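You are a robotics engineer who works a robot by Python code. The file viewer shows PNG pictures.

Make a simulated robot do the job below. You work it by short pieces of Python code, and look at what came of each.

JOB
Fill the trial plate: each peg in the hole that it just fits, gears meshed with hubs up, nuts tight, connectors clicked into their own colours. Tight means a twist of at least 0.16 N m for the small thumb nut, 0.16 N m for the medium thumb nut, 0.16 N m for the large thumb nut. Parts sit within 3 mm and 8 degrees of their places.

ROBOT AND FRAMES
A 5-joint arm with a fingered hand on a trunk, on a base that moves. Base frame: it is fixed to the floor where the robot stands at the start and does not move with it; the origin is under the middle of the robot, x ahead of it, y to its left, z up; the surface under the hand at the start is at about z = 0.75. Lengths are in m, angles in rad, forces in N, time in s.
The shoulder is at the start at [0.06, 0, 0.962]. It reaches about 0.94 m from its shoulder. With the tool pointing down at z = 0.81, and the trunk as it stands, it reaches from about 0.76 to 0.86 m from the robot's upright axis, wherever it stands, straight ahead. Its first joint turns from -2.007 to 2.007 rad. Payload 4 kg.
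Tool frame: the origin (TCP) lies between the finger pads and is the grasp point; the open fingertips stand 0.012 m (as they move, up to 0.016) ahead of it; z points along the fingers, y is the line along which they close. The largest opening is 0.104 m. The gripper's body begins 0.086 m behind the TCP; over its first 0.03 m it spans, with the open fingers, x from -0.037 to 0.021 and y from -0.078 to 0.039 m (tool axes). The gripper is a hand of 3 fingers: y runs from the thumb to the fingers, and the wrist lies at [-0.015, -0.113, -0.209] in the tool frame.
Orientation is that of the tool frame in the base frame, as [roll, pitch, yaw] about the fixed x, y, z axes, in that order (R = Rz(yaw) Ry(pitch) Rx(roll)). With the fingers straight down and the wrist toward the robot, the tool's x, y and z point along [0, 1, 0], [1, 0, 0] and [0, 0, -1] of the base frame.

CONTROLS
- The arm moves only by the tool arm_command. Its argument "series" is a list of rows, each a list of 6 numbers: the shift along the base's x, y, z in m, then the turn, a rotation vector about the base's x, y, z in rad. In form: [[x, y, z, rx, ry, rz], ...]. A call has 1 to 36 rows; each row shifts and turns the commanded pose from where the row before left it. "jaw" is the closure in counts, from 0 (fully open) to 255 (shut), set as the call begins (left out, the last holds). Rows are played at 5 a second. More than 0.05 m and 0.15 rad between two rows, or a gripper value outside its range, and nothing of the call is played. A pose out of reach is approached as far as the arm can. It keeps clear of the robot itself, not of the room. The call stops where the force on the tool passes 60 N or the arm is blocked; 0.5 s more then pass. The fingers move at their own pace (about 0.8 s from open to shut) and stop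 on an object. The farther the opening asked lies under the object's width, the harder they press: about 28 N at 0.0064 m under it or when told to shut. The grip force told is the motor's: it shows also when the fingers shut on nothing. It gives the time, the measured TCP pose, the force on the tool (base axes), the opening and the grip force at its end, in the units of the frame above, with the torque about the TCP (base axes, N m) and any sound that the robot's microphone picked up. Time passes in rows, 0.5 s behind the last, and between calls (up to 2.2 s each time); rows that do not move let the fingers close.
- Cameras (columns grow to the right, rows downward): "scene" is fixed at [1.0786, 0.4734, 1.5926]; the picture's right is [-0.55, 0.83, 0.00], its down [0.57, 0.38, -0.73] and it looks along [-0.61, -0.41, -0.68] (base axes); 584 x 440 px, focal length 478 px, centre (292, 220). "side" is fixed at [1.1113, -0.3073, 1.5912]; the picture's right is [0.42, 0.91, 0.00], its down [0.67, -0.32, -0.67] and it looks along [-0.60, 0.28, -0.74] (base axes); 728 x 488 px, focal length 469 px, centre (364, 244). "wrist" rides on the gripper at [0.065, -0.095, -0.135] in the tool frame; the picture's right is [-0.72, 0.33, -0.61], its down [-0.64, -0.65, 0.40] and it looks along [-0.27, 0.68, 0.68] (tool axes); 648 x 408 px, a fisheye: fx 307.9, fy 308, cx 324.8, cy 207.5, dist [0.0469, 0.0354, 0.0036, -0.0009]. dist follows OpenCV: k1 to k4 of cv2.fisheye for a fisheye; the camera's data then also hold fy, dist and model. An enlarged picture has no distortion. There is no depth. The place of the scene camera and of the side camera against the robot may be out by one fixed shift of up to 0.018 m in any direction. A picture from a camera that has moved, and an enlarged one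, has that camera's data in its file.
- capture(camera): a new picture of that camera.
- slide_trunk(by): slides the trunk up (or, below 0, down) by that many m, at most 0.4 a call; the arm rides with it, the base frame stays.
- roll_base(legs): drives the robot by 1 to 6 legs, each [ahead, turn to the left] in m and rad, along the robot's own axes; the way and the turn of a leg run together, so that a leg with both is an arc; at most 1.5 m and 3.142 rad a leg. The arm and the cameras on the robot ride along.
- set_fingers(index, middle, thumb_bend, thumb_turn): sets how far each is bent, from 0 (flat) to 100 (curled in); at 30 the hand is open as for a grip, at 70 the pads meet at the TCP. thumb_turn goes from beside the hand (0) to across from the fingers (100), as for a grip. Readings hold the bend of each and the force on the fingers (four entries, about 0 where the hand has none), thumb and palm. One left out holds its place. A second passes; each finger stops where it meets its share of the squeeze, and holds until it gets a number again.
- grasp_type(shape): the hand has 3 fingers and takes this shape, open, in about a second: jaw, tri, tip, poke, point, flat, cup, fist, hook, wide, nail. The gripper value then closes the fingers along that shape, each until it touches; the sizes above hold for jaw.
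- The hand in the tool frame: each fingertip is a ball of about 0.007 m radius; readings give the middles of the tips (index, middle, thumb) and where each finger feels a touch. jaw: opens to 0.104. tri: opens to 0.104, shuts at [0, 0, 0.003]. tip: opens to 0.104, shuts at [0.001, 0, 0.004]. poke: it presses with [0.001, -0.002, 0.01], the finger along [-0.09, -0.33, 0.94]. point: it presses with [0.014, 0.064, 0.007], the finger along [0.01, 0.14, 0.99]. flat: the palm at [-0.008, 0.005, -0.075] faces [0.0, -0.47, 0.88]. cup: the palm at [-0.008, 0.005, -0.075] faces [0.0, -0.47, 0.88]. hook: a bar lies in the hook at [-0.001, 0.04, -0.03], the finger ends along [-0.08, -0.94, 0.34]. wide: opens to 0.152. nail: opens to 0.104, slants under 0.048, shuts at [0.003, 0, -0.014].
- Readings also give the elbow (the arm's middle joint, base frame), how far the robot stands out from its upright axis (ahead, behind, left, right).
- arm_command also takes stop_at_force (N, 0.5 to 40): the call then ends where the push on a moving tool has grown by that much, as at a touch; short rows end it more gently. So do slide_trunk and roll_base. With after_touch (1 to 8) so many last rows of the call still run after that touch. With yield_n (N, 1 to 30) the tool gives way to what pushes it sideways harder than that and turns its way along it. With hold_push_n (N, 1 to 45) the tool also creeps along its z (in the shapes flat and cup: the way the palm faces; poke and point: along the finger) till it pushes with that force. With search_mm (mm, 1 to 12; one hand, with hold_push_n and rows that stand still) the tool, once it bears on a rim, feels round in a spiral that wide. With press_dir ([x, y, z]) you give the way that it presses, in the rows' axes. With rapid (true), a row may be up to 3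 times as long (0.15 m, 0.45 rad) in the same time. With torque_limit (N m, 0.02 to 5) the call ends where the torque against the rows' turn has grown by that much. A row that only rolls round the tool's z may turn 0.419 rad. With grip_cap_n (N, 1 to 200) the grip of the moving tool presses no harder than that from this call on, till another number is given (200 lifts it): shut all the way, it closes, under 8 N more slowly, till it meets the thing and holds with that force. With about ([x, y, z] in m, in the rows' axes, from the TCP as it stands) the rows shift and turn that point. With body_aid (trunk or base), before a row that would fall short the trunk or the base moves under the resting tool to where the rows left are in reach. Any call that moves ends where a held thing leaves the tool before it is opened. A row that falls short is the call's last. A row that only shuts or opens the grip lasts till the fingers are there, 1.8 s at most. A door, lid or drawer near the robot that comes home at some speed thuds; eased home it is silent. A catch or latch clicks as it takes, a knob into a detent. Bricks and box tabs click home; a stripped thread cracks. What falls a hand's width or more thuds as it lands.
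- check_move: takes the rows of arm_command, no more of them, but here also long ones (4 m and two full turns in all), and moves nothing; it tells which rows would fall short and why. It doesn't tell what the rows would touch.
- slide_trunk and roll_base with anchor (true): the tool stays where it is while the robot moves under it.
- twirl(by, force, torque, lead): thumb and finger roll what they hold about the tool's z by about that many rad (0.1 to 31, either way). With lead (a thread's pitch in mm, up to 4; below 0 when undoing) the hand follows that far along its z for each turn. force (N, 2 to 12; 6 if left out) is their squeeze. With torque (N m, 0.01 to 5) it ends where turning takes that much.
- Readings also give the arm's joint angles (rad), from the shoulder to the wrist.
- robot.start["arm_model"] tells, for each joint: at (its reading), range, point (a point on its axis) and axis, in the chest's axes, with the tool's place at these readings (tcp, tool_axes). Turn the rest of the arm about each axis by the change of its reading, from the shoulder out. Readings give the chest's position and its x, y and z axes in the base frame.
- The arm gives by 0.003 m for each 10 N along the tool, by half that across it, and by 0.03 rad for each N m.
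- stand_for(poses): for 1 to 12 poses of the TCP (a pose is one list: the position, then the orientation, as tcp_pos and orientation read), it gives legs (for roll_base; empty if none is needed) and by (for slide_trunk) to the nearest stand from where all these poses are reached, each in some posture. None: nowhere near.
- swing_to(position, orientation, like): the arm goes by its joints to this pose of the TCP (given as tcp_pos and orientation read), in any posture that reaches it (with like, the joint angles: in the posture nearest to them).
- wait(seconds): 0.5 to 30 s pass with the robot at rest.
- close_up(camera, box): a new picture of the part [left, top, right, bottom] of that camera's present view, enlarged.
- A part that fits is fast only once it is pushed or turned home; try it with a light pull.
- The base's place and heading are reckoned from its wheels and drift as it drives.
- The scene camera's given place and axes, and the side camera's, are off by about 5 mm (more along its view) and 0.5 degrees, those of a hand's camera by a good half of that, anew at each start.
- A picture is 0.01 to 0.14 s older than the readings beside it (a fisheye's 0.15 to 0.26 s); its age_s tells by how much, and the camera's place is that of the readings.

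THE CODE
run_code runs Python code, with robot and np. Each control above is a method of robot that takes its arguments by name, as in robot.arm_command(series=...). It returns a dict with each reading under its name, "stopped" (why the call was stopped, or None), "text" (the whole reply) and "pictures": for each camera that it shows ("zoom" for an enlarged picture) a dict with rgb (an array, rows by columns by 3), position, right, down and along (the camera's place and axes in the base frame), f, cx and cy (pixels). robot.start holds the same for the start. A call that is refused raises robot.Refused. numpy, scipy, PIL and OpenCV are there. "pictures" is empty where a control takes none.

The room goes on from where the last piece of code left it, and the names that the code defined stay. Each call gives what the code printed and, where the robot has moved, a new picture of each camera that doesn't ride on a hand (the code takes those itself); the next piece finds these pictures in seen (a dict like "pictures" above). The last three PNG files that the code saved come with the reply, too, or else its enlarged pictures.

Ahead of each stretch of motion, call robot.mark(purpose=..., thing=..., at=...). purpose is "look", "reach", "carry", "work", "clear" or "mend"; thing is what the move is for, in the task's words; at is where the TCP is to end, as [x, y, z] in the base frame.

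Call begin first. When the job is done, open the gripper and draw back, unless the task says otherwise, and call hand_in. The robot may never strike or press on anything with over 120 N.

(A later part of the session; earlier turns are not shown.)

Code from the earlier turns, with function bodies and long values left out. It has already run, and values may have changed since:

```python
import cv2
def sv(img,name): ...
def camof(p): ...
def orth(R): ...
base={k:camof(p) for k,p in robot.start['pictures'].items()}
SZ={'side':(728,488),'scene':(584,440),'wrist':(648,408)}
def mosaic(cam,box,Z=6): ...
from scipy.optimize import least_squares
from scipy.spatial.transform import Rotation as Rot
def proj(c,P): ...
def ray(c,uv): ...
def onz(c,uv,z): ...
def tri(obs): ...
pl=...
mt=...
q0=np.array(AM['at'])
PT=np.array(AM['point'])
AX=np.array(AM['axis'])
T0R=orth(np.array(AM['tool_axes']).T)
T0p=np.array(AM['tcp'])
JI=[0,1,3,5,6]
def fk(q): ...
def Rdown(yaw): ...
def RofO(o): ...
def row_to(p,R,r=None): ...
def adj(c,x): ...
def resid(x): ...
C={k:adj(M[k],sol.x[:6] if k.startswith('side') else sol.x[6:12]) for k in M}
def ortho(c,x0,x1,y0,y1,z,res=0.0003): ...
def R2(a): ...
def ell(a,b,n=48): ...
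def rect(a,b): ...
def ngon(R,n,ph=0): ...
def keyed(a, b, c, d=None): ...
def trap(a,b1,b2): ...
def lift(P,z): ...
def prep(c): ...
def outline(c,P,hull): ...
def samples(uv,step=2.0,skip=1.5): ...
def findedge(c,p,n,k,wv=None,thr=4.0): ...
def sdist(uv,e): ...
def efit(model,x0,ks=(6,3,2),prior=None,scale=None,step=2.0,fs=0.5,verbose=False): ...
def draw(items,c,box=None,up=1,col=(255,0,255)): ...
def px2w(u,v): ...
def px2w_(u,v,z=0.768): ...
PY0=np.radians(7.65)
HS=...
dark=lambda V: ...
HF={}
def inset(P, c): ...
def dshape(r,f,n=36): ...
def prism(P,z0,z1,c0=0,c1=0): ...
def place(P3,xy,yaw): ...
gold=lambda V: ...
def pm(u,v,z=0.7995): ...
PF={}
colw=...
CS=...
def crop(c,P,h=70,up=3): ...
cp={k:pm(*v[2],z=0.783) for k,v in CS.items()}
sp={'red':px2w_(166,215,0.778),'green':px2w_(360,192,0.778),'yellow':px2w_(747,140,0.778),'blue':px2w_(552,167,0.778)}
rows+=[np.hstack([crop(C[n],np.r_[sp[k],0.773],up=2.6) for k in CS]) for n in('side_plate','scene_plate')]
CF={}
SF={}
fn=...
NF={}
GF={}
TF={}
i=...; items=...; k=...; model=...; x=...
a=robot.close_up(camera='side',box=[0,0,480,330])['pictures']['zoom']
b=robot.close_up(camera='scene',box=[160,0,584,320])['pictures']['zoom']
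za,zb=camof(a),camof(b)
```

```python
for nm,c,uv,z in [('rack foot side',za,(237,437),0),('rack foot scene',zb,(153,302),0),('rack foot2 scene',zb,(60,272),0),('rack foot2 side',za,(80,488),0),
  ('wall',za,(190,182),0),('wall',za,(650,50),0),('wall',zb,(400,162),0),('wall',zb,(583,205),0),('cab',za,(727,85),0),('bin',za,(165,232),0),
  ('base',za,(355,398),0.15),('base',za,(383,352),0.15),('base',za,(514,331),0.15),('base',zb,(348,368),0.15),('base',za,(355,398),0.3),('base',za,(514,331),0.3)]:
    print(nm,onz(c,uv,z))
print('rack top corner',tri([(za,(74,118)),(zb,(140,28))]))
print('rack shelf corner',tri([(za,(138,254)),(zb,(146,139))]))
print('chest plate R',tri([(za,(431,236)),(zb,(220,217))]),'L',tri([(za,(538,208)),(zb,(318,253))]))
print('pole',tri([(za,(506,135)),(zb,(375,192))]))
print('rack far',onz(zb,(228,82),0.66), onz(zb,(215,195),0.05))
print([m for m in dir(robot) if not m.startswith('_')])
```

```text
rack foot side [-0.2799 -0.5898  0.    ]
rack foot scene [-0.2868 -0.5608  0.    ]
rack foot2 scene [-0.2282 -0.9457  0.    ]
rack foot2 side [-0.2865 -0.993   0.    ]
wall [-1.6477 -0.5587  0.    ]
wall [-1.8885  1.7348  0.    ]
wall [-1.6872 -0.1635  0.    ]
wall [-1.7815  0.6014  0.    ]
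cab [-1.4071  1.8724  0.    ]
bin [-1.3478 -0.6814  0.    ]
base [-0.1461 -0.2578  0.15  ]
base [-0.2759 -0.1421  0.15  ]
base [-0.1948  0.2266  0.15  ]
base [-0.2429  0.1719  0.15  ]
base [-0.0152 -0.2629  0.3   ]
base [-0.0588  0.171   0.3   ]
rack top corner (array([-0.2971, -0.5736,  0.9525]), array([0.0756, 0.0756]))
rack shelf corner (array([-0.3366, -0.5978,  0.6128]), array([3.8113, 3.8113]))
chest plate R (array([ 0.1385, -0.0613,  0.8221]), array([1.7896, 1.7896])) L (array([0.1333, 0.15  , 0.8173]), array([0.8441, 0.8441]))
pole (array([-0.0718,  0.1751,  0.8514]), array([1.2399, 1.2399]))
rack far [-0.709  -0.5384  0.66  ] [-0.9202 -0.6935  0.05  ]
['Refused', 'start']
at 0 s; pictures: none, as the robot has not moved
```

```python
# level the world frame
rows=[];zz=[]
for k,x in HF.items(): rows.append([x[0]-.5,x[1],1,0,0,0,0]);zz.append(x[2])
for k,x in PF.items(): rows.append([x[0]-.5,x[1],0,1,0,0,0]);zz.append(x[4])
for k,x in SF.items(): rows.append([x[0]-.5,x[1],0,0,1,0,0]);zz.append(x[3])
for k,x in CF.items(): rows.append([x[0]-.5,x[1],0,0,0,1,0]);zz.append(x[4])
for k,x in GF.items(): rows.append([x[0]-.5,x[1],0,0,0,0,1]);zz.append(x[2])
co,*_=np.linalg.lstsq(np.array(rows),np.array(zz),rcond=None); print(co,(np.array(rows)@co-zz)*1000)
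Ql=Rot.from_rotvec([-co[1],co[0],0]).as_matrix(); O=np.array([0.5,0,0.775])
lv=lambda p:O+Ql@(np.array(p)-O)
CW={}
for k in C:
    d=dict(C[k]); d['pos']=lv(d['pos']); d['R']=d['R']@Ql.T; CW[k]=d
ZP=co[2]; ZPEG=co[3]; ZSOCK=co[4]; ZCON=co[5]; ZGEAR=co[6]
print([lv(x[:3])[2].round(4) for x in HF.values()])
W={}  # part places on the mat (world)
for k,x in PF.items(): W[k]=dict(xy=lv([x[0],x[1],(x[3]+x[4])/2])[:2],yaw=x[2],s=x[5:]); print(k,lv([x[0],x[1],x[3]]),lv([x[0],x[1],x[4]]))
for k,x in CF.items(): W[k]=dict(xy=lv([x[0],x[1],(x[3]+x[4])/2])[:2],yaw=x[2],s=x[5:]); print(k,lv([x[0],x[1],x[3]]),lv([x[0],x[1],x[4]]))
for k,x in NF.items(): W[k]=dict(xy=lv([x[0],x[1],x[3]])[:2],yaw=0,s=x[4:]); print(k,lv([x[0],x[1],x[3]]))
for k,x in GF.items(): W[k]=dict(xy=lv(x[:3])[:2],yaw=0,s=x[3:]); print(k,lv(x[:3]))
G={}
for k,x in HF.items(): G[k]=dict(xy=lv(x[:3])[:2],s=x[3:])
for k,x in SF.items(): G[k]=dict(xy=lv([x[0],x[1],x[3]])[:2],s=x[4:])
for k,x in TF.items(): G[k]=dict(xy=lv([x[0],x[1],0.78])[:2],s=x[3:],top=lv(x[:3])[2])
d=G['rS']['xy']-G['rect']['xy']; d2=G['red']['xy']-G['yellow']['xy']; PY=(np.arctan2(-d[0],d[1])+np.arctan2(-d2[0],d2[1]))/2; print(np.degrees(PY))
for k in G: print(k,G[k]['xy'],(G[k]['xy']-G['oval']['xy'])@R2(PY)*1000,G[k].get('top'))
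for k,(a,b) in pl.items():
    if k in('A','B','C','D','Dbot'): print(k,tri([(CW['side_plate'],a),(CW['scene_plate'],b)])[0])
for k in('m1','m2','m3'): print(k,tri([(CW['side_mat'],mt[k][0]),(CW['scene_mat'],mt[k][1])])[0])
def zoom(cam,box):
    p=robot.close_up(camera=cam,box=[float(v) for v in box])['pictures']['zoom']
    c=camof(p); c['R']=orth(c['R']); c['img']=p['rgb']; c['name']=cam; return c
wz=zoom('wrist',[0,130,260,408]); print({k:v for k,v in wz.items() if k!='img'},wz['img'].shape)
sv(wz['img'],'a.png')
```

```text
[ 0.0048 -0.0035  0.7697  0.7992  0.7796  0.7865  0.7785] [-0.1279 -0.0956 -0.0413  0.0268  0.167  -0.1891 -0.1031  0.0141  0.1069  0.2423 -0.0684  0.0603 -0.1843  0.0075 -0.0309  0.2155  0.1704  0.043  -0.3133
  0.1003  0.2679  0.0899 -0.2834 -0.0744  0.0536  0.353  -0.2145 -0.192  -0.2175 -0.0029  0.2204]
[np.float64(0.7698), np.float64(0.7698), np.float64(0.7697), np.float64(0.7697), np.float64(0.7695), np.float64(0.7699), np.float64(0.7698), np.float64(0.7697), np.float64(0.7696), np.float64(0.7695)]
rect [ 0.6975 -0.1424  0.7567] [ 0.6977 -0.1426  0.7993]
tri [ 0.7411 -0.1174  0.757 ] [ 0.7413 -0.1175  0.7991]
rL [ 0.4699 -0.2164  0.7565] [ 0.4701 -0.2166  0.7994]
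sqS [ 0.6124 -0.3142  0.7566] [ 0.6126 -0.3143  0.7992]
rS [ 0.4694 -0.1185  0.7567] [ 0.4696 -0.1187  0.7992]
D [ 0.6614 -0.2741  0.7564] [ 0.6616 -0.2742  0.799 ]
sqL [ 0.4356 -0.1347  0.7567] [ 0.4358 -0.1348  0.799 ]
oval [ 0.5659 -0.2077  0.7568] [ 0.5661 -0.2079  0.7991]
rM [ 0.5225 -0.1506  0.7567] [ 0.5227 -0.1507  0.7995]
hex [ 0.7117 -0.2958  0.7564] [ 0.7119 -0.296   0.7991]
red [ 0.4871 -0.2988  0.7665] [ 0.4872 -0.2989  0.7864]
green [ 0.5494 -0.3839  0.7664] [ 0.5495 -0.3839  0.7861]
yellow [ 0.6657 -0.0912  0.7669] [ 0.6658 -0.0912  0.7867]
blue [ 0.518  -0.0995  0.7669] [ 0.5181 -0.0996  0.7866]
nS [ 0.6097 -0.1699  0.7717]
nM [ 0.7181 -0.0628  0.7719]
nL [ 0.5643 -0.3126  0.7715]
gS [ 0.7072 -0.1985  0.7787]
gM [ 0.7713 -0.2944  0.7785]
gL [ 0.6775 -0.3758  0.7782]
7.8212447458605014
rect [0.3819 0.24  ] [ -56.8561 -125.4092] None
tri [0.3734 0.3022] [-56.8158 -62.6107] None
rL [0.3649 0.3645] [-56.8146   0.2257] None
sqS [0.3564 0.4267] [-56.7695  63.0613] None
rS [0.3478 0.4891] [-56.7826 125.9938] None
D [0.4352 0.2471] [  -3.0756 -125.6321] None
sqL [0.4297 0.3097] [ -0.017  -62.8264] None
oval [0.4212 0.372 ] [0. 0.] None
rM [0.4127 0.4342] [ 0.0575 62.8601] None
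hex [0.4041 0.4966] [  0.081  125.7896] None
red [0.532  0.5036] [127.6961 115.331 ] None
green [0.5426 0.4271] [127.75    38.1434] None
yellow [0.5635 0.2744] [ 127.7637 -115.987 ] None
blue [0.5531 0.3508] [127.768  -38.9429] None
nL [0.4993 0.2518] [  61.0033 -129.6737] 0.786986752538658
nM [0.4911 0.3119] [ 61.1092 -69.029 ] 0.7871575193891637
nS [0.4833 0.3682] [ 60.9864 -12.204 ] 0.7859964850784207
gM [0.4757 0.4298] [61.9233 49.8429] 0.795281746379824
gL [0.4695 0.4753] [61.966  95.7932] 0.7951972466921753
gS [0.4639 0.5159] [ 61.9269 136.7467] 0.7955251998478251
A [0.3589 0.2006 0.77  ]
B [0.3152 0.5212 0.7699]
C [0.5552 0.554  0.7686]
D [0.5996 0.2329 0.7697]
Dbot [0.6002 0.2327 0.7486]
m1 [ 0.37   -0.1305  0.7561]
m2 [ 0.532  -0.4899  0.7551]
m3 [0.7195 0.0264 0.7552]
{'pos': array([ 0.5438, -0.2318,  1.1531]), 'R': array([[-0.1356, -0.7785,  0.6129],
       [-0.9004, -0.1612, -0.404 ],
       [ 0.4133, -0.6066, -0.6791]]), 'f': 432.1, 'cx': 741.1, 'cy': 173.1, 'dist': None, 'fy': 432.1, 'name': 'wrist'} (648, 648, 3)
at 0 s; pictures: a.png
```

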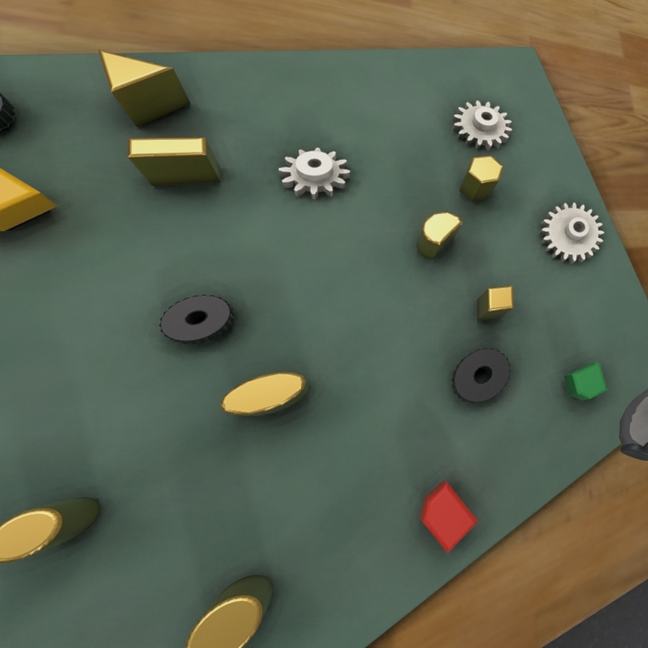

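```python
ZM=0.7560
PEGS=list(HS); CONS=list(CS); NUTS=['nS','nM','nL']; GEARS=['gS','gM','gL']
def shape(k,s=None):
    s=W[k]['s'] if s is None else s
    if k in PEGS: return HS[k][0](s)
    if k in CONS: return CS[k][0](s)
HT={**{k:ZPEG-ZM for k in PEGS},**{k:ZCON-ZM for k in CONS},**{k:0.7717-ZM for k in NUTS},**{k:ZGEAR-ZM for k in GEARS}}
print(HT)
lum=lambda V:V.mean(-1)
def body(k):
    """outline models in the part's frame (origin: middle of its foot): list of (P,hull,wv)"""
    s=W[k]['s']; h=HT[k]
    if k in PEGS: return [(prism(shape(k),0.0006,h,0.001,0.001),True,gold)]
    if k in CONS: return [(prism(shape(k),h-0.0198,h,0,0.0012),True,colw[k])]
    if k in NUTS: return [(lift(ell(s[1],s[1]),h),False,dark),(prism(ell(s[0],s[0]),0.0005,h),True,dark)]
    if k in GEARS: return [(lift(ell(s[0],s[0]),h),False,dark),(lift(ell(s[1],s[1]),h),False,lum)]
BODY={k:body(k) for k in W}
def mat_items(keys):
    out=[]
    for k in keys:
        for P,h,wv in BODY[k]:
            Q=place(P,W[k]['xy'],W[k]['yaw']); Q[:,2]+=ZM; out.append((Q,h,wv))
    return out
def campose(cs,its,x0=None,ks=(14,7,3,2),step=3.0,pr=(0.03,0.05)):
    def cam(c,x): return adj(c,x)
    def model(x):
        out=[]
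        for c in cs:
            prep(c); d=cam(c,x)
            for it in its:
                if np.min((it[0]-d['pos'])@d['R'][2])<0.02: continue
                out.append((d,)+tuple(it))
        return out
    x,i=efit(model,np.zeros(6) if x0 is None else x0,ks=ks,step=step,scale=[1e-3]*3+[3e-3]*3,prior=lambda x:np.r_[x[:3]/pr[0],x[3:]/pr[1]])
    return x,i,model(x)
its=mat_items(['tri','rect','gS','gM','gL','hex','D','sqS','nL','nS','oval','green','red','rM','rL'])
sv(draw([(wz,)+it for it in its],wz,up=1.5),'a.png')
x,i,mm=campose([wz],its); print(x,i['med'],i['inl'],i['n'])
sv(draw(mm,wz,up=1.5),'b.png')
def dshift(c,x,P): # where a world point lies in the robot's frame, minus its world place
    d=adj(c,x); return c['pos']+(d['R']@(P-d['pos']))@c['R']-P
print(dshift(wz,x,np.array([0.5,-0.2,0.78])),dshift(wz,x,np.array(robot.start['tcp_pos'])))
```

```text
{'rect': np.float64(0.04318784896336658), 'tri': np.float64(0.04318784896336658), 'rL': np.float64(0.04318784896336658), 'sqS': np.float64(0.04318784896336658), 'rS': np.float64(0.04318784896336658), 'D': np.float64(0.04318784896336658), 'sqL': np.float64(0.04318784896336658), 'oval': np.float64(0.04318784896336658), 'rM': np.float64(0.04318784896336658), 'hex': np.float64(0.04318784896336658), 'red': np.float64(0.030451577151118014), 'green': np.float64(0.030451577151118014), 'yellow': np.float64(0.030451577151118014), 'blue': np.float64(0.030451577151118014), 'nS': 0.015700000000000047, 'nM': 0.015700000000000047, 'nL': 0.015700000000000047, 'gS': np.float64(0.022459090994441877), 'gM': np.float64(0.022459090994441877), 'gL': np.float64(0.022459090994441877)}
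[ 0.0155 -0.0298  0.0002  0.0487  0.0487 -0.0001] 0.7165795456323848 0.6072727272727273 275
[ 0.0028  0.0114 -0.0052] [-0.0091  0.0233  0.005 ]
at 0 s; pictures: a.png, b.png
```

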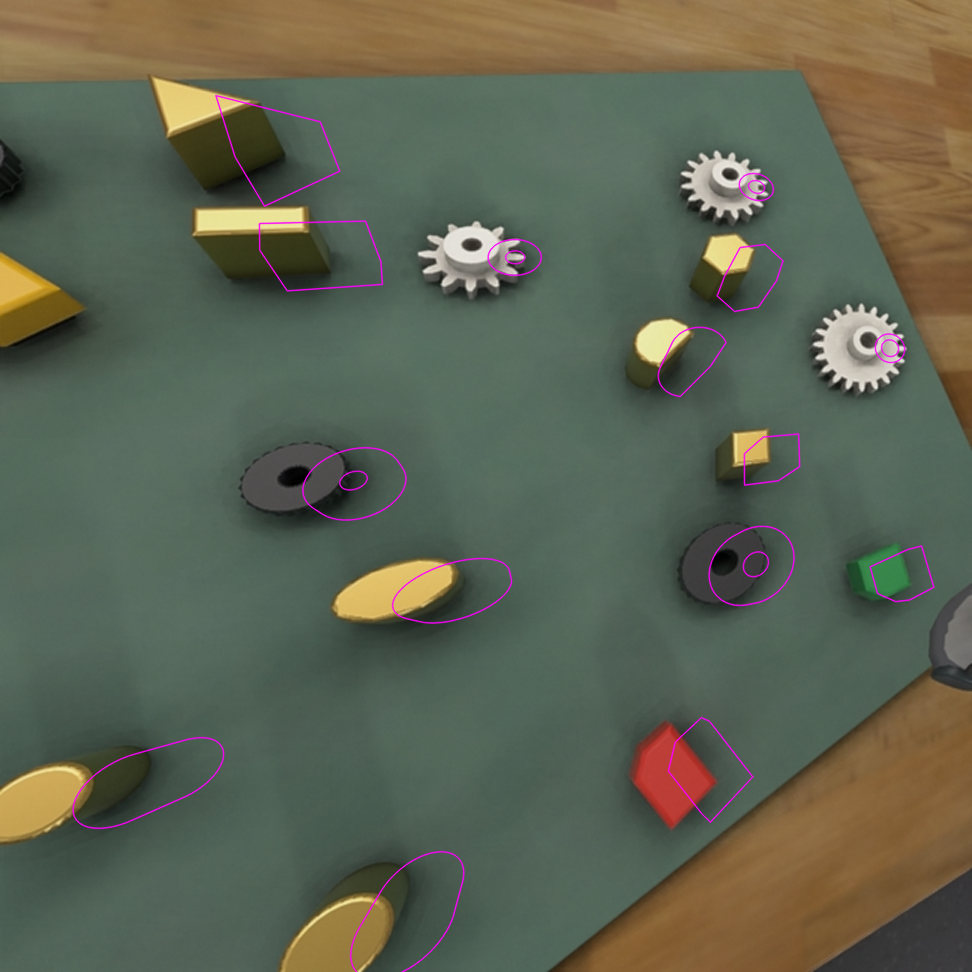

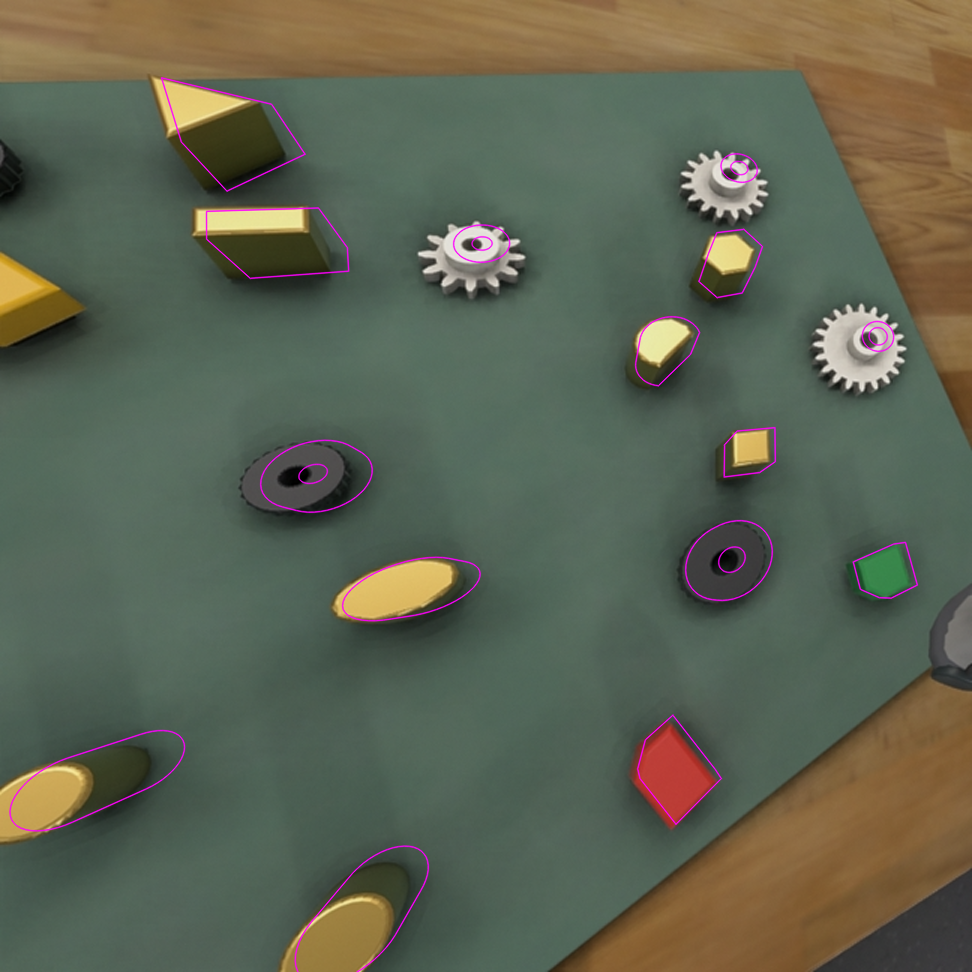

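```python
pts={'gS':(471,244),'gM':(730,174),'gL':(868,340),'nS':(294,476),'nL':(724,562),'oval':(395,590),'rM':(35,803),'rL':(336,938)}
P3=np.array([np.r_[W[k]['xy'],ZM+HT[k]] for k in pts]); UV=np.array(list(pts.values()))/1.5
s=least_squares(lambda x:np.r_[(proj(adj(wz,x),P3)-UV).ravel(),x[3:]/0.01],np.zeros(6)); print(s.x,s.fun)
x,i,mm=campose([wz],its,x0=s.x,ks=(4,3,2,2)); print(x,i['med'],i['inl'],i['n'])
sv(draw(mm,wz,up=1.5),'b.png')
print(dshift(wz,x,np.array([0.5,-0.2,0.78])),dshift(wz,x,np.array(robot.start['tcp_pos'])))
OBS=[dict(r=robot.start,c=adj(wz,x),nom=wz)]
# fingertips in the fixed cameras
def tipsw(r): return np.array(r['tcp_pos'])+np.array(r['fingertips'])@RofO(r['orientation']).T
def fixed(name,box):
    c=zoom(name,box); w=CW[name+'_mat']; c['pos']=w['pos']; c['R']=w['R']; return c
FB={n:dict(base[n],pos=CW[n+'_mat']['pos'],R=CW[n+'_mat']['R']) for n in('side','scene')}
def fixed_at(name,P,Z=6):
    u,v=proj(FB[name],np.array(P)); Wd,H=SZ[name]; w,h=Wd/Z*0.97,H/Z*0.97
    l=np.clip(u-w/2,0,Wd-w); t=np.clip(v-h/2,0,H-h)
    return fixed(name,[l,t,l+w,t+h])
T=tipsw(robot.start)-[0.006,0.016,0.0]
ims=[]
for n in('side','scene'):
    c=fixed_at(n,T.mean(0),4.5); im=c['img'].copy()
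    for t in T:
        u,v=proj(c,t); cv2.circle(im,(int(u),int(v)),int(c['f']*0.007/np.linalg.norm(t-c['pos'])),(255,0,255),1)
    ims.append(np.pad(im,((0,488-im.shape[0]),(0,0),(0,0))))
sv(np.hstack(ims),'a.png')
```

```text
[ 0.0035 -0.0155 -0.0009  0.0022  0.0154 -0.004 ] [-0.3036  0.3115 -0.7488 -0.4423 -0.6119 -0.0058  0.296  -0.2243 -0.9092 -0.2102  0.2424 -0.974   0.496  -1.6616  0.4654  3.0098  0.2164  1.5414 -0.399 ]
[ 0.0004 -0.0142 -0.0033  0.0002  0.006  -0.0045] 0.2872139416682109 0.926412614980289 761
[0.0016 0.014  0.003 ] [0.0008 0.0144 0.0035]
at 0 s; pictures: b.png, a.png
```

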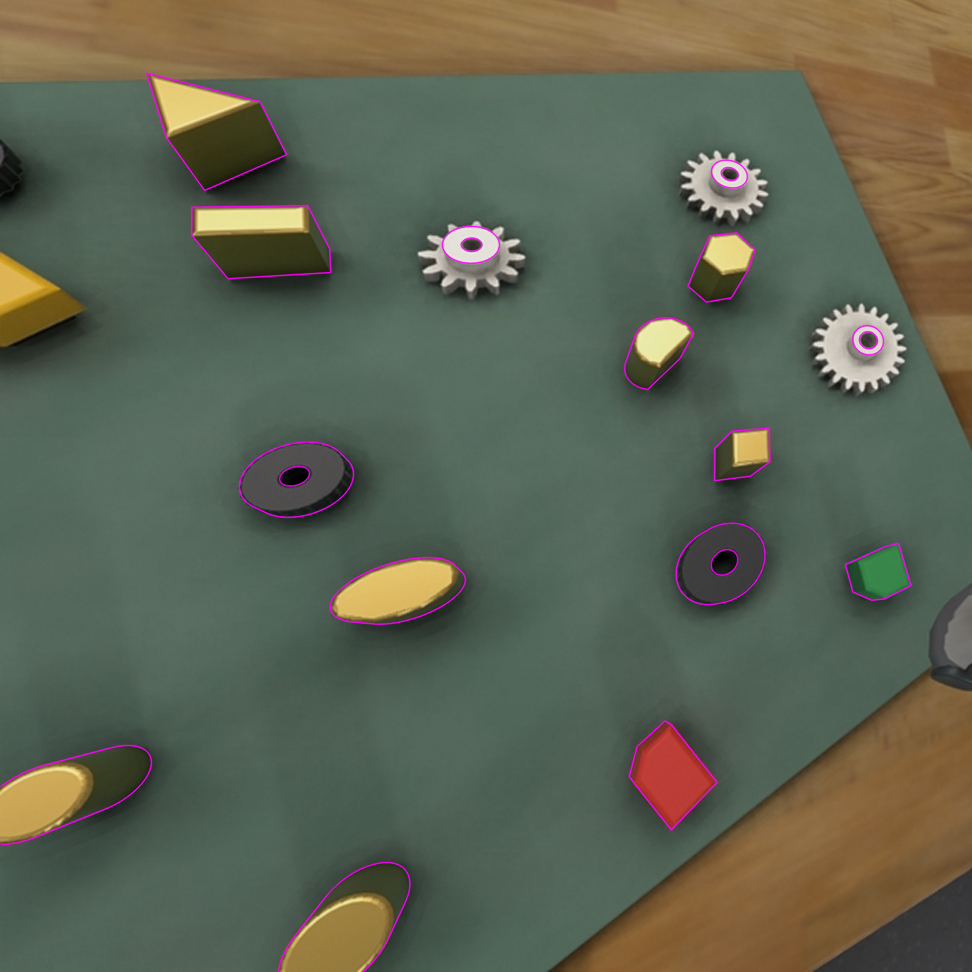

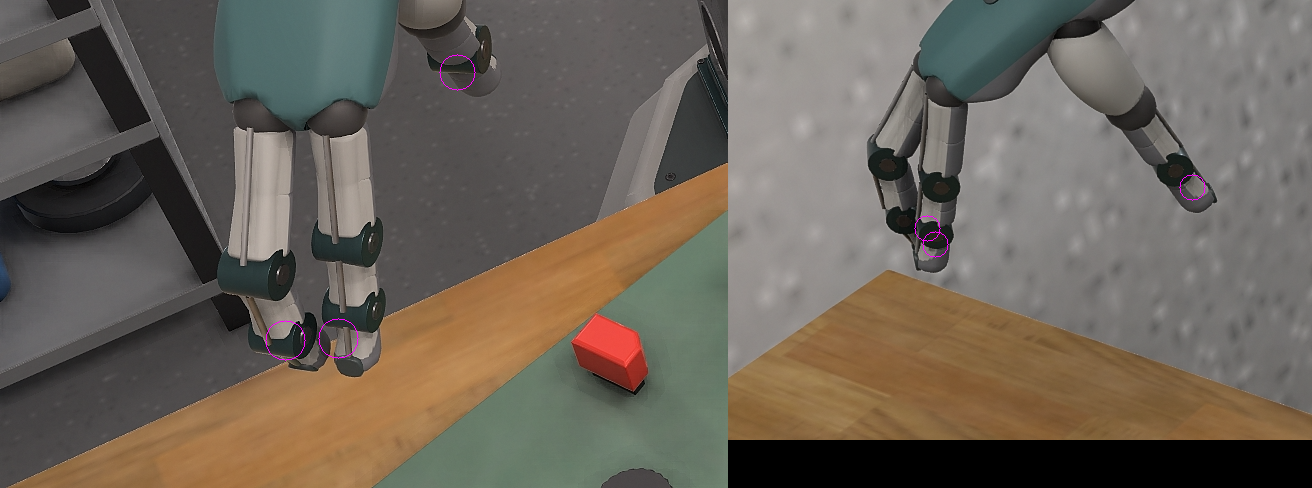

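```python
cs,cc=fixed_at('side',T.mean(0),4.5),fixed_at('scene',T.mean(0),4.5)
Tt=tipsw(robot.start)
for j,(a,b) in {0:((362,354),(204,255)),2:((480,77),(467,196))}.items():
    P,e=tri([(cs,a),(cc,b)]); print(Tt[j]-P,e)
# analytic kinematics
def zero_pts():
    out={}
    for j in (3,5):
        p=PT[j].copy()
        for i in [i for i in JI if i<j][::-1]:
            Q=Rot.from_rotvec(AX[i]/np.linalg.norm(AX[i])*(-q0[i])).as_matrix(); p=PT[i]+Q@(p-PT[i])
        out[j]=p
    return out
ZPt=zero_pts(); print(ZPt)
L1=ZPt[3][2]-PT[1][2]; E2=ZPt[5]-ZPt[3]; L2=np.hypot(E2[0],E2[2]); print(L1,E2,L2)
RZ0=fk(np.zeros(7))[1]; WT=T0R.T@(PT[5]-T0p); AT=T0R.T@AX[6]; AT/=np.linalg.norm(AT)
def Rz(a): return Rot.from_rotvec([0,0,a]).as_matrix()
def Ry(a): return Rot.from_rotvec([0,a,0]).as_matrix()
def Rtool(head,beta=0):
    """tool y level along heading 'head'; z leaning so that the fingers point to tool +x side by beta"""
    return Rdown(head)@Ry(beta)
def wrap(a): return (a+np.pi)%(2*np.pi)-np.pi
def solve_head(p,Rrel,S,flip=False):
    """turn Rrel about the vertical so that the arm at shoulder S (xy) can take it at TCP p"""
    a=Rrel@AT; ha=np.arctan2(a[1],a[0]); w=Rrel@WT
    d=np.array(p[:2])-S[:2]; psi=np.arctan2(d[1],d[0])
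    for _ in range(8):
        rot=psi+(np.pi if flip else 0)-ha
        wv=d+(Rz(rot)@w)[:2]; psi=np.arctan2(wv[1],wv[0])
        # fixed point by Newton on the sideways offset
        off=-(Rz(-psi)@Rz(psi+(np.pi if flip else 0)-ha)@w)[1]
        psi=np.arctan2(d[1],d[0])-np.arcsin(off/np.linalg.norm(d))
    return Rz(psi+(np.pi if flip else 0)-ha)@Rrel,psi
def ik(p,R,S,hd=0):
    w=np.array(p)+R@WT-S; psi=np.arctan2(w[1],w[0]); r=np.hypot(w[0],w[1]); h=w[2]; D=np.hypot(r,h)
    a=Rz(-psi)@R@AT; pit=np.arctan2(a[0],a[2])%(2*np.pi)
    Rr=(Rz(psi)@Ry(pit)).T@R@RZ0.T; roll=np.arctan2(Rr[1,0],Rr[0,0])
    if D>=L1+L2: return None
    e=np.arccos((D*D-L1*L1-L2*L2)/(2*L1*L2)); sh=np.arctan2(r,h)-np.arctan2(L2*np.sin(e),L1+L2*np.cos(e))
    el=e-np.arctan2(E2[0],E2[2])
    return np.array([-wrap(psi-hd),sh,0,el,0,pit-sh-el,roll]),a[1]
def shoulder(r):
    return np.array(r['chest position'])+np.array(r['chest axes']).T@np.array([0.06,0,0.0001])
r=robot.start; S=shoulder(r); print(S)
print(ik(r['tcp_pos'],RofO(r['orientation']),S),r['joint angles'])
for p in [(0.47,-0.2,0.79),(0.365,0.378,0.79),(0.35,0.5,0.79),(0.772,-0.28,0.775)]:
    R,psi=solve_head(p,Rtool(0),S); print(np.degrees(psi),ik(p,R,S))
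    rr=robot.check_move(series=[row_to(p,R)]); print(rr['text'][:300])
```

```text
[-0.0009  0.0105  0.001 ] [1.2374 1.2374]
[0.0014 0.0093 0.0004] [0.365 0.365]
{3: array([ 0.0973, -0.    ,  0.3394]), 5: array([0.06  , 0.    , 0.6941])}
0.33925869425194366 [-0.0374  0.      0.3547] 0.356688112914658
[0.0596 0.0011 0.961 ]
(array([0.5969, 0.4775, 0.    , 1.2943, 0.    , 0.7234, 0.0009]), np.float64(-0.0018848547422345616)) [0.599, 0.363, 0.0, 1.419, 0.0, 0.716, 0.002]
-27.997341626535473 (array([ 0.4886,  0.3642,  0.    ,  2.2087,  0.    , -0.0771,  0.0001]), np.float64(5.44447007401331e-17))
every row is in reach
fingertips at the last pose, as now bent (base frame): [[0.523, -0.223, 0.788], [0.516, -0.238, 0.787], [0.417, -0.173, 0.789]]
49.199853502044206 (array([-0.8587,  0.4238,  0.    ,  2.1149,  0.    , -0.0429,  0.0001]), np.float64(1.6572305856432264e-17))
would fall short: row 1 (row 1: the arm can't take that pose from this posture; short by 0.708 m and 1.344 rad; another posture of the arm reaches the last pose; with body_aid the robot looks for a place from which the rows are in reach)
fingertips at the last pose, as now bent (base frame): [[0.398
58.299313438912925 (array([-1.0175,  0.6216,  0.    ,  1.783 ,  0.    ,  0.0912,  0.0001]), np.float64(1.0906858820446875e-16))
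would fall short: row 1 (row 1: the arm can't take that pose from this posture; short by 0.81 m and 1.484 rad; another posture of the arm reaches the last pose; with body_aid the robot looks for a place from which the rows are in reach)
fingertips at the last pose, as now bent (base frame): [[0.375,
-22.662224398891375 (array([0.3955, 1.1713, 0.    , 0.8141, 0.    , 0.5104, 0.0001]), np.float64(1.1442532073926778e-17))
every row is in reach
fingertips at the last pose, as now bent (base frame): [[0.827, -0.298, 0.773], [0.821, -0.314, 0.772], [0.717, -0.258, 0.774]]
at 0 s; pictures: scene, side, 058_zoom.png, 059_zoom.png
```

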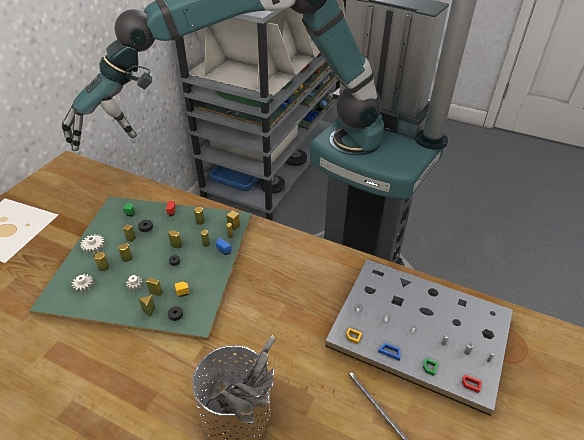

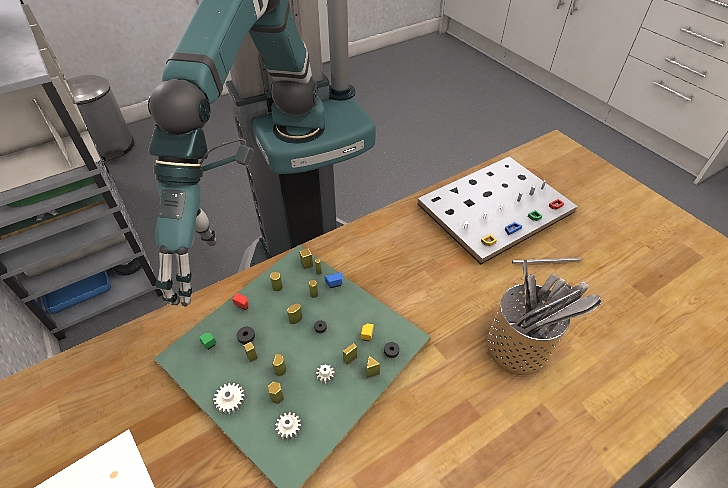

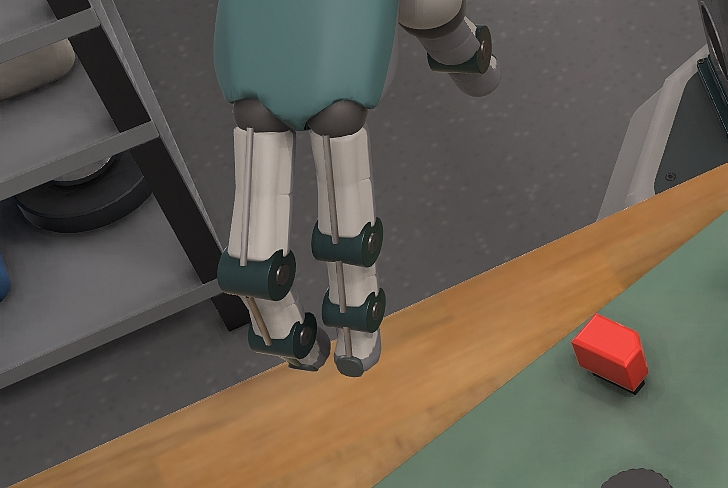

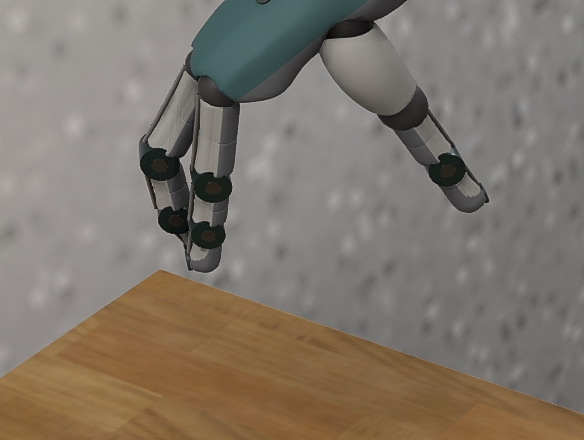

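```python
E1=ZPt[3]-PT[1]; L1=np.hypot(E1[0],E1[2]); A1=np.arctan2(E1[0],E1[2]); A2=np.arctan2(E2[0],E2[2])
def ik(p,R,S,hd=0):
    w=np.array(p)+R@WT-S; psi=np.arctan2(w[1],w[0]); r=np.hypot(w[0],w[1]); h=w[2]; D=np.hypot(r,h)
    a=Rz(-psi)@R@AT; pit=np.arctan2(a[0],a[2])%(2*np.pi)
    Rr=(Rz(psi)@Ry(pit)).T@R@RZ0.T; roll=np.arctan2(Rr[1,0],Rr[0,0])
    if D>=L1+L2: return None
    e=np.arccos((D*D-L1*L1-L2*L2)/(2*L1*L2)); sh=np.arctan2(r,h)-np.arctan2(L2*np.sin(e),L1+L2*np.cos(e))-A1
    el=e+A1-A2
    return np.array([-wrap(psi-hd),sh,0,el,0,pit-sh-el,roll])
print(ik(robot.start['tcp_pos'],RofO(robot.start['orientation']),S))
class St: pass
st=St(); st.r=robot.start; st.p=np.array(robot.start['tcp_pos']); st.R=RofO(robot.start['orientation'])
st.S=S.copy(); st.hd=0.0; st.th=0.0; st.t=np.array([0.0005,0.012,0.002])   # world -> robot frame
def w2r(p): return Rz(st.th)@np.array(p)+st.t
def r2w(p): return Rz(-st.th)@(np.array(p)-st.t)
def Rpr(p,pit,roll,S=None):
    """orientation from the hand's pitch and roll, with the arm plane through the wrist"""
    S=st.S if S is None else S
    R0=Ry(pit)@Rz(roll)@RZ0; off=-(R0@WT)[1]; d=np.array(p[:2])-S[:2]
    psi=np.arctan2(d[1],d[0])-np.arcsin(off/np.linalg.norm(d))
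    return Rz(psi)@R0
def pr_of(p,R,S=None):
    S=st.S if S is None else S
    w=np.array(p)+R@WT-S; psi=np.arctan2(w[1],w[0]); a=Rz(-psi)@R@AT; pit=np.arctan2(a[0],a[2])%(2*np.pi)
    Rr=(Rz(psi)@Ry(pit)).T@R@RZ0.T
    return pit,np.arctan2(Rr[1,0],Rr[0,0])
PIT0=np.pi-np.arctan2(AT[1],AT[2])
def brief(r,tag=''):
    print(tag,'t',r['time'],'tcp',r['tcp_pos'],'F',r['contact_force'],'T',r['ft_torque'],'w',r['gripper_width'],'g',r['grasp_force'],'| stop:',r['stopped'])
    known=('time','tcp_pos','orientation','contact_force','ft_torque','gripper_width','grasp_force','shape','bend','finger forces','fingertips','joint angles','elbow','trunk travel','robot x','stands out','chest ')
    ex=[l for l in r['text'].split('\n') if not l.startswith(known)]
    if ex: print('   ',' / '.join(ex))
LOG=[]
def took(r,tag='',sync=False,quiet=False):
    st.r=r; LOG.append((tag,{k:v for k,v in r.items() if k!='pictures'},st.p.copy(),st.R.copy()))
    if sync or r['stopped']: st.p=np.array(r['tcp_pos']); st.R=RofO(r['orientation'])
    if not quiet: brief(r,tag)
    return r
def rows_of(poses):
    p,R=st.p,st.R; rows=[]
    for q,Q in poses:
        rows.append([float(v) for v in np.r_[q-p,Rot.from_matrix(Q@R.T).as_rotvec()]]); p,R=q,Q
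    return rows
def play(poses,tag='',**kw):
    rows=rows_of(poses); r=robot.arm_command(series=rows,**kw); st.p,st.R=np.array(poses[-1][0]),poses[-1][1]
    took(r,tag)
    return r
def curve(wps,rad=0.03,N=400):
    """wps: (p,pit,roll); path in cylinder coordinates round the shoulder, corners rounded"""
    S=st.S; X=[]
    for p,pit,roll in wps:
        d=np.array(p[:2])-S[:2]; a=st.hd+wrap(np.arctan2(d[1],d[0])-st.hd); X.append([np.linalg.norm(d),a,p[2],pit,roll])
    X=np.array(X); wv=np.array([1,X[:,0].mean(),1,0.3,0.3]); Ls=np.linalg.norm(np.diff(X,axis=0)*wv,axis=1)
    pts=[X[0]]
    for i in range(1,len(X)-1):
        ri=rad[i-1] if np.ndim(rad) else rad
        ra,rb=ri if np.ndim(ri) else (ri,ri)
        a=X[i]+(X[i-1]-X[i])*min(ra/max(Ls[i-1],1e-9),0.5 if i>1 else 0.95); b=X[i]+(X[i+1]-X[i])*min(rb/max(Ls[i],1e-9),0.5 if i<len(X)-2 else 0.95)
        for t in np.linspace(0,1,25): pts.append((1-t)**2*a+2*t*(1-t)*X[i]+t*t*b)
    pts.append(X[-1]); pts=np.array(pts); s=np.r_[0,np.cumsum(np.linalg.norm(np.diff(pts,axis=0)*wv,axis=1)+1e-12)]
    def at(u):
        x=[np.interp(u*s[-1],s,pts[:,j]) for j in range(5)]
        p=np.array([S[0]+x[0]*np.cos(x[1]),S[1]+x[0]*np.sin(x[1]),x[2]]); return p,Rpr(p,x[3],x[4])
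    return at,s[-1]
def path(wps,rad=0.03,v=0.042,w=0.125,ease=3,nmin=2):
    at,L=curve([(st.p,)+pr_of(st.p,st.R)]+list(wps),rad)
    us=np.linspace(0,1,200); P=[at(u) for u in us]
    c=np.array([max(np.linalg.norm(b[0]-a[0])/v,Rot.from_matrix(b[1]@a[1].T).magnitude()/w) for a,b in zip(P[:-1],P[1:])]); c=np.r_[0,np.cumsum(c+1e-9)]
    n=nmin
    while True:
        k=np.arange(n)+0.5; sp=np.minimum(1,np.minimum(k,n-k)/ease+0.08)
        if sp.sum()>=c[-1]: break
        n+=1
    return [at(np.interp(x,c,us)) for x in np.cumsum(sp)/sp.sum()*c[-1]]
def okay(poses):
    t=robot.check_move(series=rows_of(poses)[:36])['text'].split('\n')[0]
    if not t.startswith('every row'): print('CHECK:',t[:500])
    return t.startswith('every row')
def jawfor(w): return int(np.clip(255*(1-w/0.104),0,255))
tgt=w2r(np.r_[W['rL']['xy'],ZPEG+0.03])
P=path([(tgt+[0,0,0.07],PIT0,0),(tgt,PIT0,0)],rad=0.06); print(len(P),tgt)
if okay(P):
    robot.mark(purpose='reach',thing='large round peg',at=list(tgt-[0,0,0.037]))
    r=play(P,'hover',jaw=jawfor(0.042)); print(r['text']); print(Rot.from_matrix(RofO(r['orientation'])@st.R.T).as_rotvec())
    sv(robot.capture(camera='wrist')['pictures']['wrist']['rgb'],'a.png')
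```

```text
[0.5969 0.3655 0.     1.4125 0.     0.7172 0.0009]
10 [ 0.4705 -0.2045  0.8312]
hover t 2.4 tcp [0.4699, -0.2057, 0.8331] F [-1.1, -0.2, 1.1] T [-0.03, 0.02, -0.02] w 0.0409 g 0.1 | stop: None
    joints allow a turn about the tool's z of: [0.0, 0.0]
time: 2.4
tcp_pos: [0.4699, -0.2057, 0.8331]
orientation: [3.139, -0.003, 1.07]
contact_force: [-1.1, -0.2, 1.1]
ft_torque: [-0.03, 0.02, -0.02]
gripper_width: 0.0409
grasp_force: 0.1
shape: jaw
bend: [54.0, 54.0, 54.0, 100.0]
finger forces: [0.1, 0.1, 0.0, 0.1, 0.0, 0.0]
fingertips: [[0.006, 0.0279, 0.0041], [-0.0106, 0.0285, 0.0027], [-0.0002, -0.0291, 0.0029]]
joint angles: [0.497, 0.157, 0.0, 2.297, 0.0, 0.042, 0.003]
elbow: [0.1391, -0.0423, 1.2938]
joints allow a turn about the tool's z of: [0.0, 0.0]
trunk travel left (down, up): [-0.475, 0.515]
robot x, y, heading: [0.0025, 0.0001, -0.003]
stands out: [0.524, 0.286, 0.326, 0.326]
chest position: [-0.0003, 0.0011, 0.9609]
chest axes: [[1.0, 0.0, -0.0001], [0.0, 1.0, 0.0], [0.0001, 0.0, 1.0]]
[ 0.0014 -0.0038 -0.004 ]
at 2 s; pictures: scene, side, a.png
```

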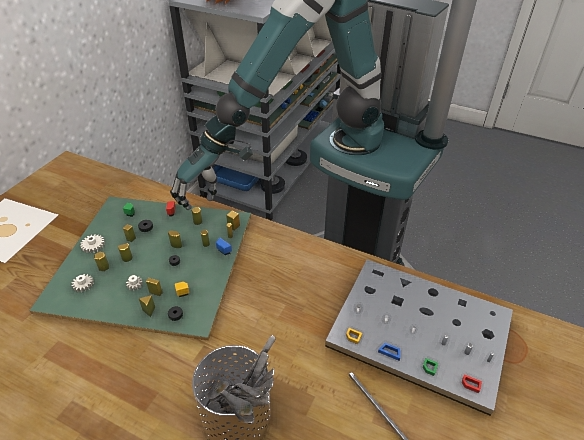

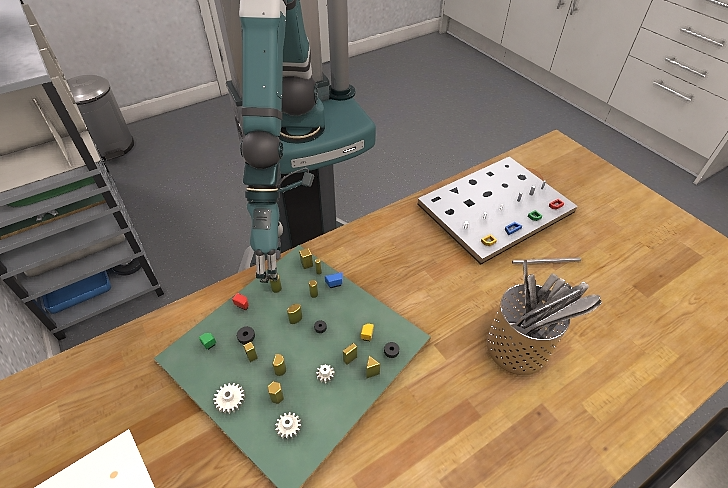

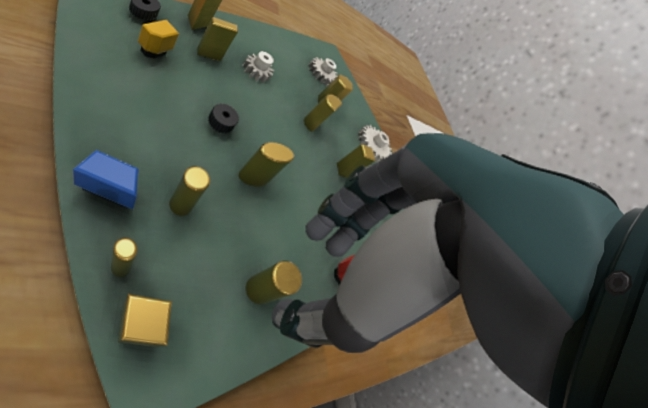

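```python
wb=base['wrist']; r0=robot.start; R0_=RofO(r0['orientation'])
HE=St(); HE.p=R0_.T@(wb['pos']-np.array(r0['tcp_pos'])); HE.R=orth(wb['R'])@R0_; print(HE.p,HE.R)
HEN=(HE.p.copy(),HE.R.copy())
def toolw(r=None):
    r=r or st.r; return r2w(r['tcp_pos']),Rz(-st.th)@RofO(r['orientation'])
def camw(r=None):
    p,R=toolw(r); return dict(pos=p+R@HE.p,R=HE.R@R.T)
def fish(c,P):
    q=(np.atleast_2d(P)-c['pos'])@c['R'].T; rr=np.hypot(q[:,0],q[:,1]); th=np.arctan2(rr,q[:,2]); k=wb['dist']
    td=th*(1+k[0]*th**2+k[1]*th**4+k[2]*th**6+k[3]*th**8)
    return np.stack([wb['f']*td*q[:,0]/rr+wb['cx'],wb['fy']*td*q[:,1]/rr+wb['cy']],1)
def wz_box(box,cw=None):
    c=zoom('wrist',box); c.update(cw or camw()); return c
def wz_at(P,size=150,cw=None):
    cw=cw or camw(); u,v=fish(cw,P)[0]; w,h=size*1.3,size
    l=np.clip(u-w/2,0,648-w); t=np.clip(v-h/2,0,408-h)
    return wz_box([l,t,l+w,t+h],cw)
c1=wz_box([60,120,330,360]); c2=wz_box([120,0,400,200])
its=mat_items(['rL','sqL','rS','rM','blue','oval','nS','yellow','rect','gS','gM'])
x,i,mm=campose([c1,c2],its,ks=(14,7,3,2)); print(x,i['med'],i['inl'],i['n'])
ca=adj(c1,x); OBS.append(dict(r=st.r,c=ca))
c3=wz_box([240,190,400,360],dict(pos=ca['pos'],R=ca['R']))
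p,R=toolw(); im=draw([(c3,)+it for it in its[:1]],c3)
cn=dict(c3,**camw())
for t in st.r['fingertips']:
    P_=p+R@np.array(t); u,v=proj(cn,P_); cv2.circle(im,(int(u),int(v)),int(cn['f']*0.007/np.linalg.norm(P_-cn['pos'])),(0,255,255),1)
sv(im,'a.png')
ims=[]
for n in('side','scene'):
    c=fixed_at(n,p-[0,0,0.01],6); im=c['img'].copy()
    for t in st.r['fingertips']:
        P_=p+R@np.array(t); u,v=proj(c,P_); cv2.circle(im,(int(u),int(v)),int(c['f']*0.007/np.linalg.norm(P_-c['pos'])),(255,0,255),1)
    h,w=im.shape[:2]; ims.append(cv2.resize(im[h//2-150:h//2+150,w//2-150:w//2+150],None,fx=2,fy=2,interpolation=cv2.INTER_CUBIC))
sv(np.hstack(ims),'b.png')
Pw=np.r_[W['rL']['xy'],ZPEG]; print('peg top in tool by wrist cam',HE.p+HE.R.T@(ca['R']@(Pw-ca['pos'])),' by world',R.T@(Pw-p))
```

```text
[ 0.0645 -0.0932 -0.1343] [[-0.7201  0.3271 -0.6119]
 [-0.6403 -0.6531  0.4043]
 [-0.2674  0.6829  0.6798]]
[ 0.0001  0.0014 -0.0053 -0.0038  0.0081 -0.0019] 0.2035948571744882 0.9550653594771242 1224
peg top in tool by wrist cam [0.0013 0.0014 0.0266]  by world [ 0.0012 -0.0001  0.0319]
at 3 s; pictures: a.png, b.png
```

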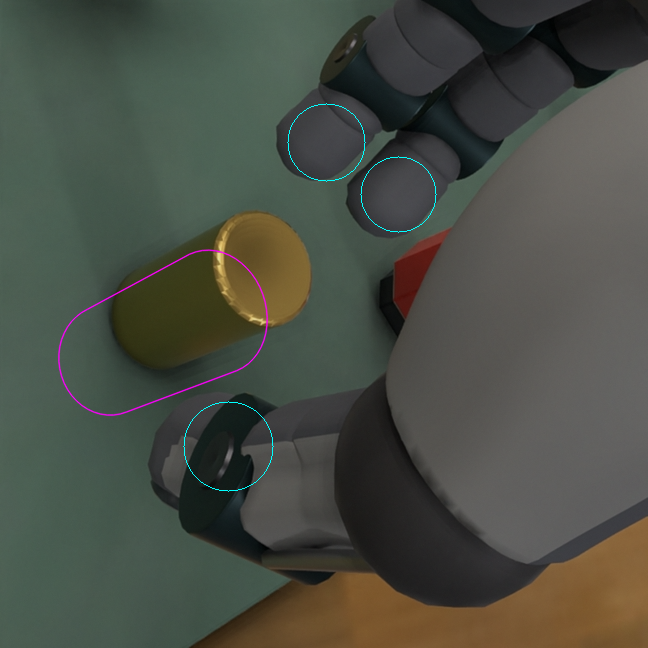

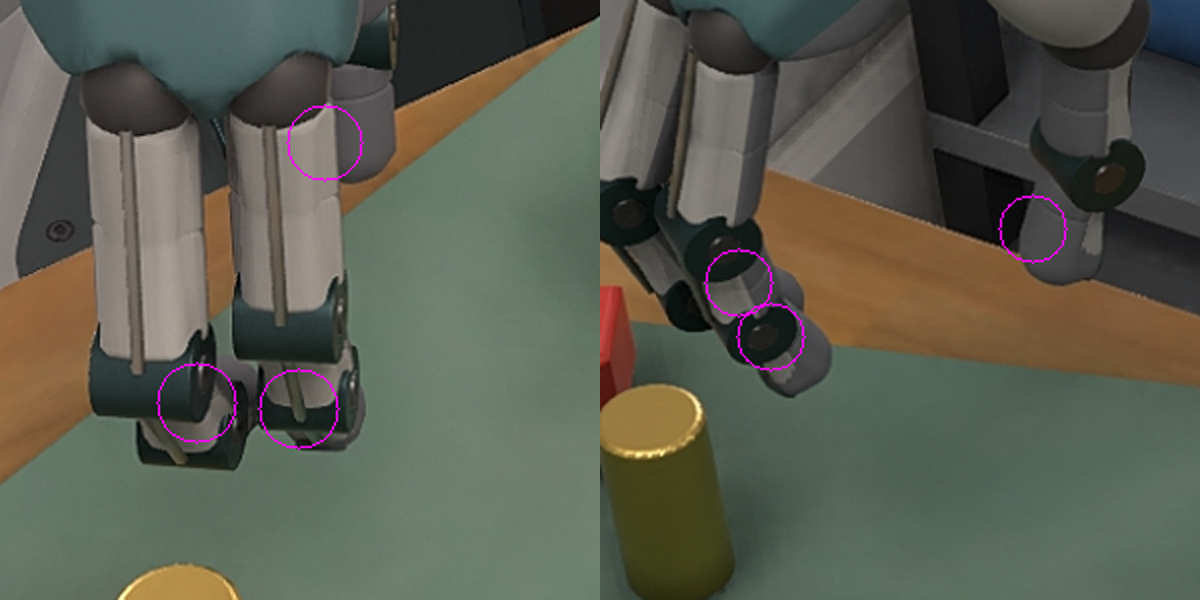

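```python
rr=robot.capture(camera='wrist'); print(rr.keys(), rr['text'][:300])
pw=rr['pictures']['wrist']; print({k:v for k,v in pw.items() if k!='rgb'})
cR=orth(camof(pw)['R']); Rt=cR.T@HEN[1]; print('tcp from cam',pw['position']-Rt@HEN[0],Rot.from_matrix(Rt).as_euler('xyz'),'cmd',st.p,Rot.from_matrix(st.R).as_euler('xyz'))
for box in([60,120,330,360],[120,0,400,200],[240,190,400,360]):
    c=zoom('wrist',box); print({k:v for k,v in c.items() if k!='img'},c['img'].shape)
sv(draw(mm,c1),'a.png')
```

```text
dict_keys(['stopped', 'text', 'taken', 'pictures']) taken
{'position': array([ 0.4173, -0.1027,  0.9668]), 'right': array([-0.0603, -0.7879,  0.6129]), 'down': array([-0.8795, -0.2484, -0.4059]), 'along': array([ 0.4721, -0.5635, -0.678 ]), 'f': 307.9, 'cx': 324.8, 'cy': 207.5, 'fy': 308.0, 'dist': array([ 0.0469,  0.0354,  0.0036, -0.0009]), 'model': 'fisheye', 'age_s': 0.184}
tcp from cam [ 0.4684 -0.2043  0.8327] [3.139  0.0001 1.0698] cmd [ 0.4705 -0.2045  0.8312] [-3.1415  0.      1.074 ]
{'pos': array([ 0.4173, -0.1027,  0.9668]), 'R': array([[-0.0603, -0.7879,  0.6129],
       [-0.8795, -0.2484, -0.4059],
       [ 0.4721, -0.5635, -0.678 ]]), 'f': 550.7, 'cx': 637.8, 'cy': 240.2, 'dist': None, 'fy': 550.7, 'name': 'wrist'} (648, 648, 3)
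{'pos': array([ 0.4173, -0.1027,  0.9668]), 'R': array([[-0.0603, -0.7879,  0.6129],
       [-0.8795, -0.2484, -0.4059],
       [ 0.4721, -0.5635, -0.678 ]]), 'f': 560.9, 'cx': 488.5, 'cy': 578.2, 'dist': None, 'fy': 560.9, 'name': 'wrist'} (648, 648, 3)
{'pos': array([ 0.4173, -0.1027,  0.9668]), 'R': array([[-0.0603, -0.7879,  0.6129],
       [-0.8795, -0.2484, -0.4059],
       [ 0.4721, -0.5635, -0.678 ]]), 'f': 1076.8, 'cx': 343.1, 'cy': 62.4, 'dist': None, 'fy': 1076.8, 'name': 'wrist'} (648, 648, 3)
at 3 s; pictures: a.png
```

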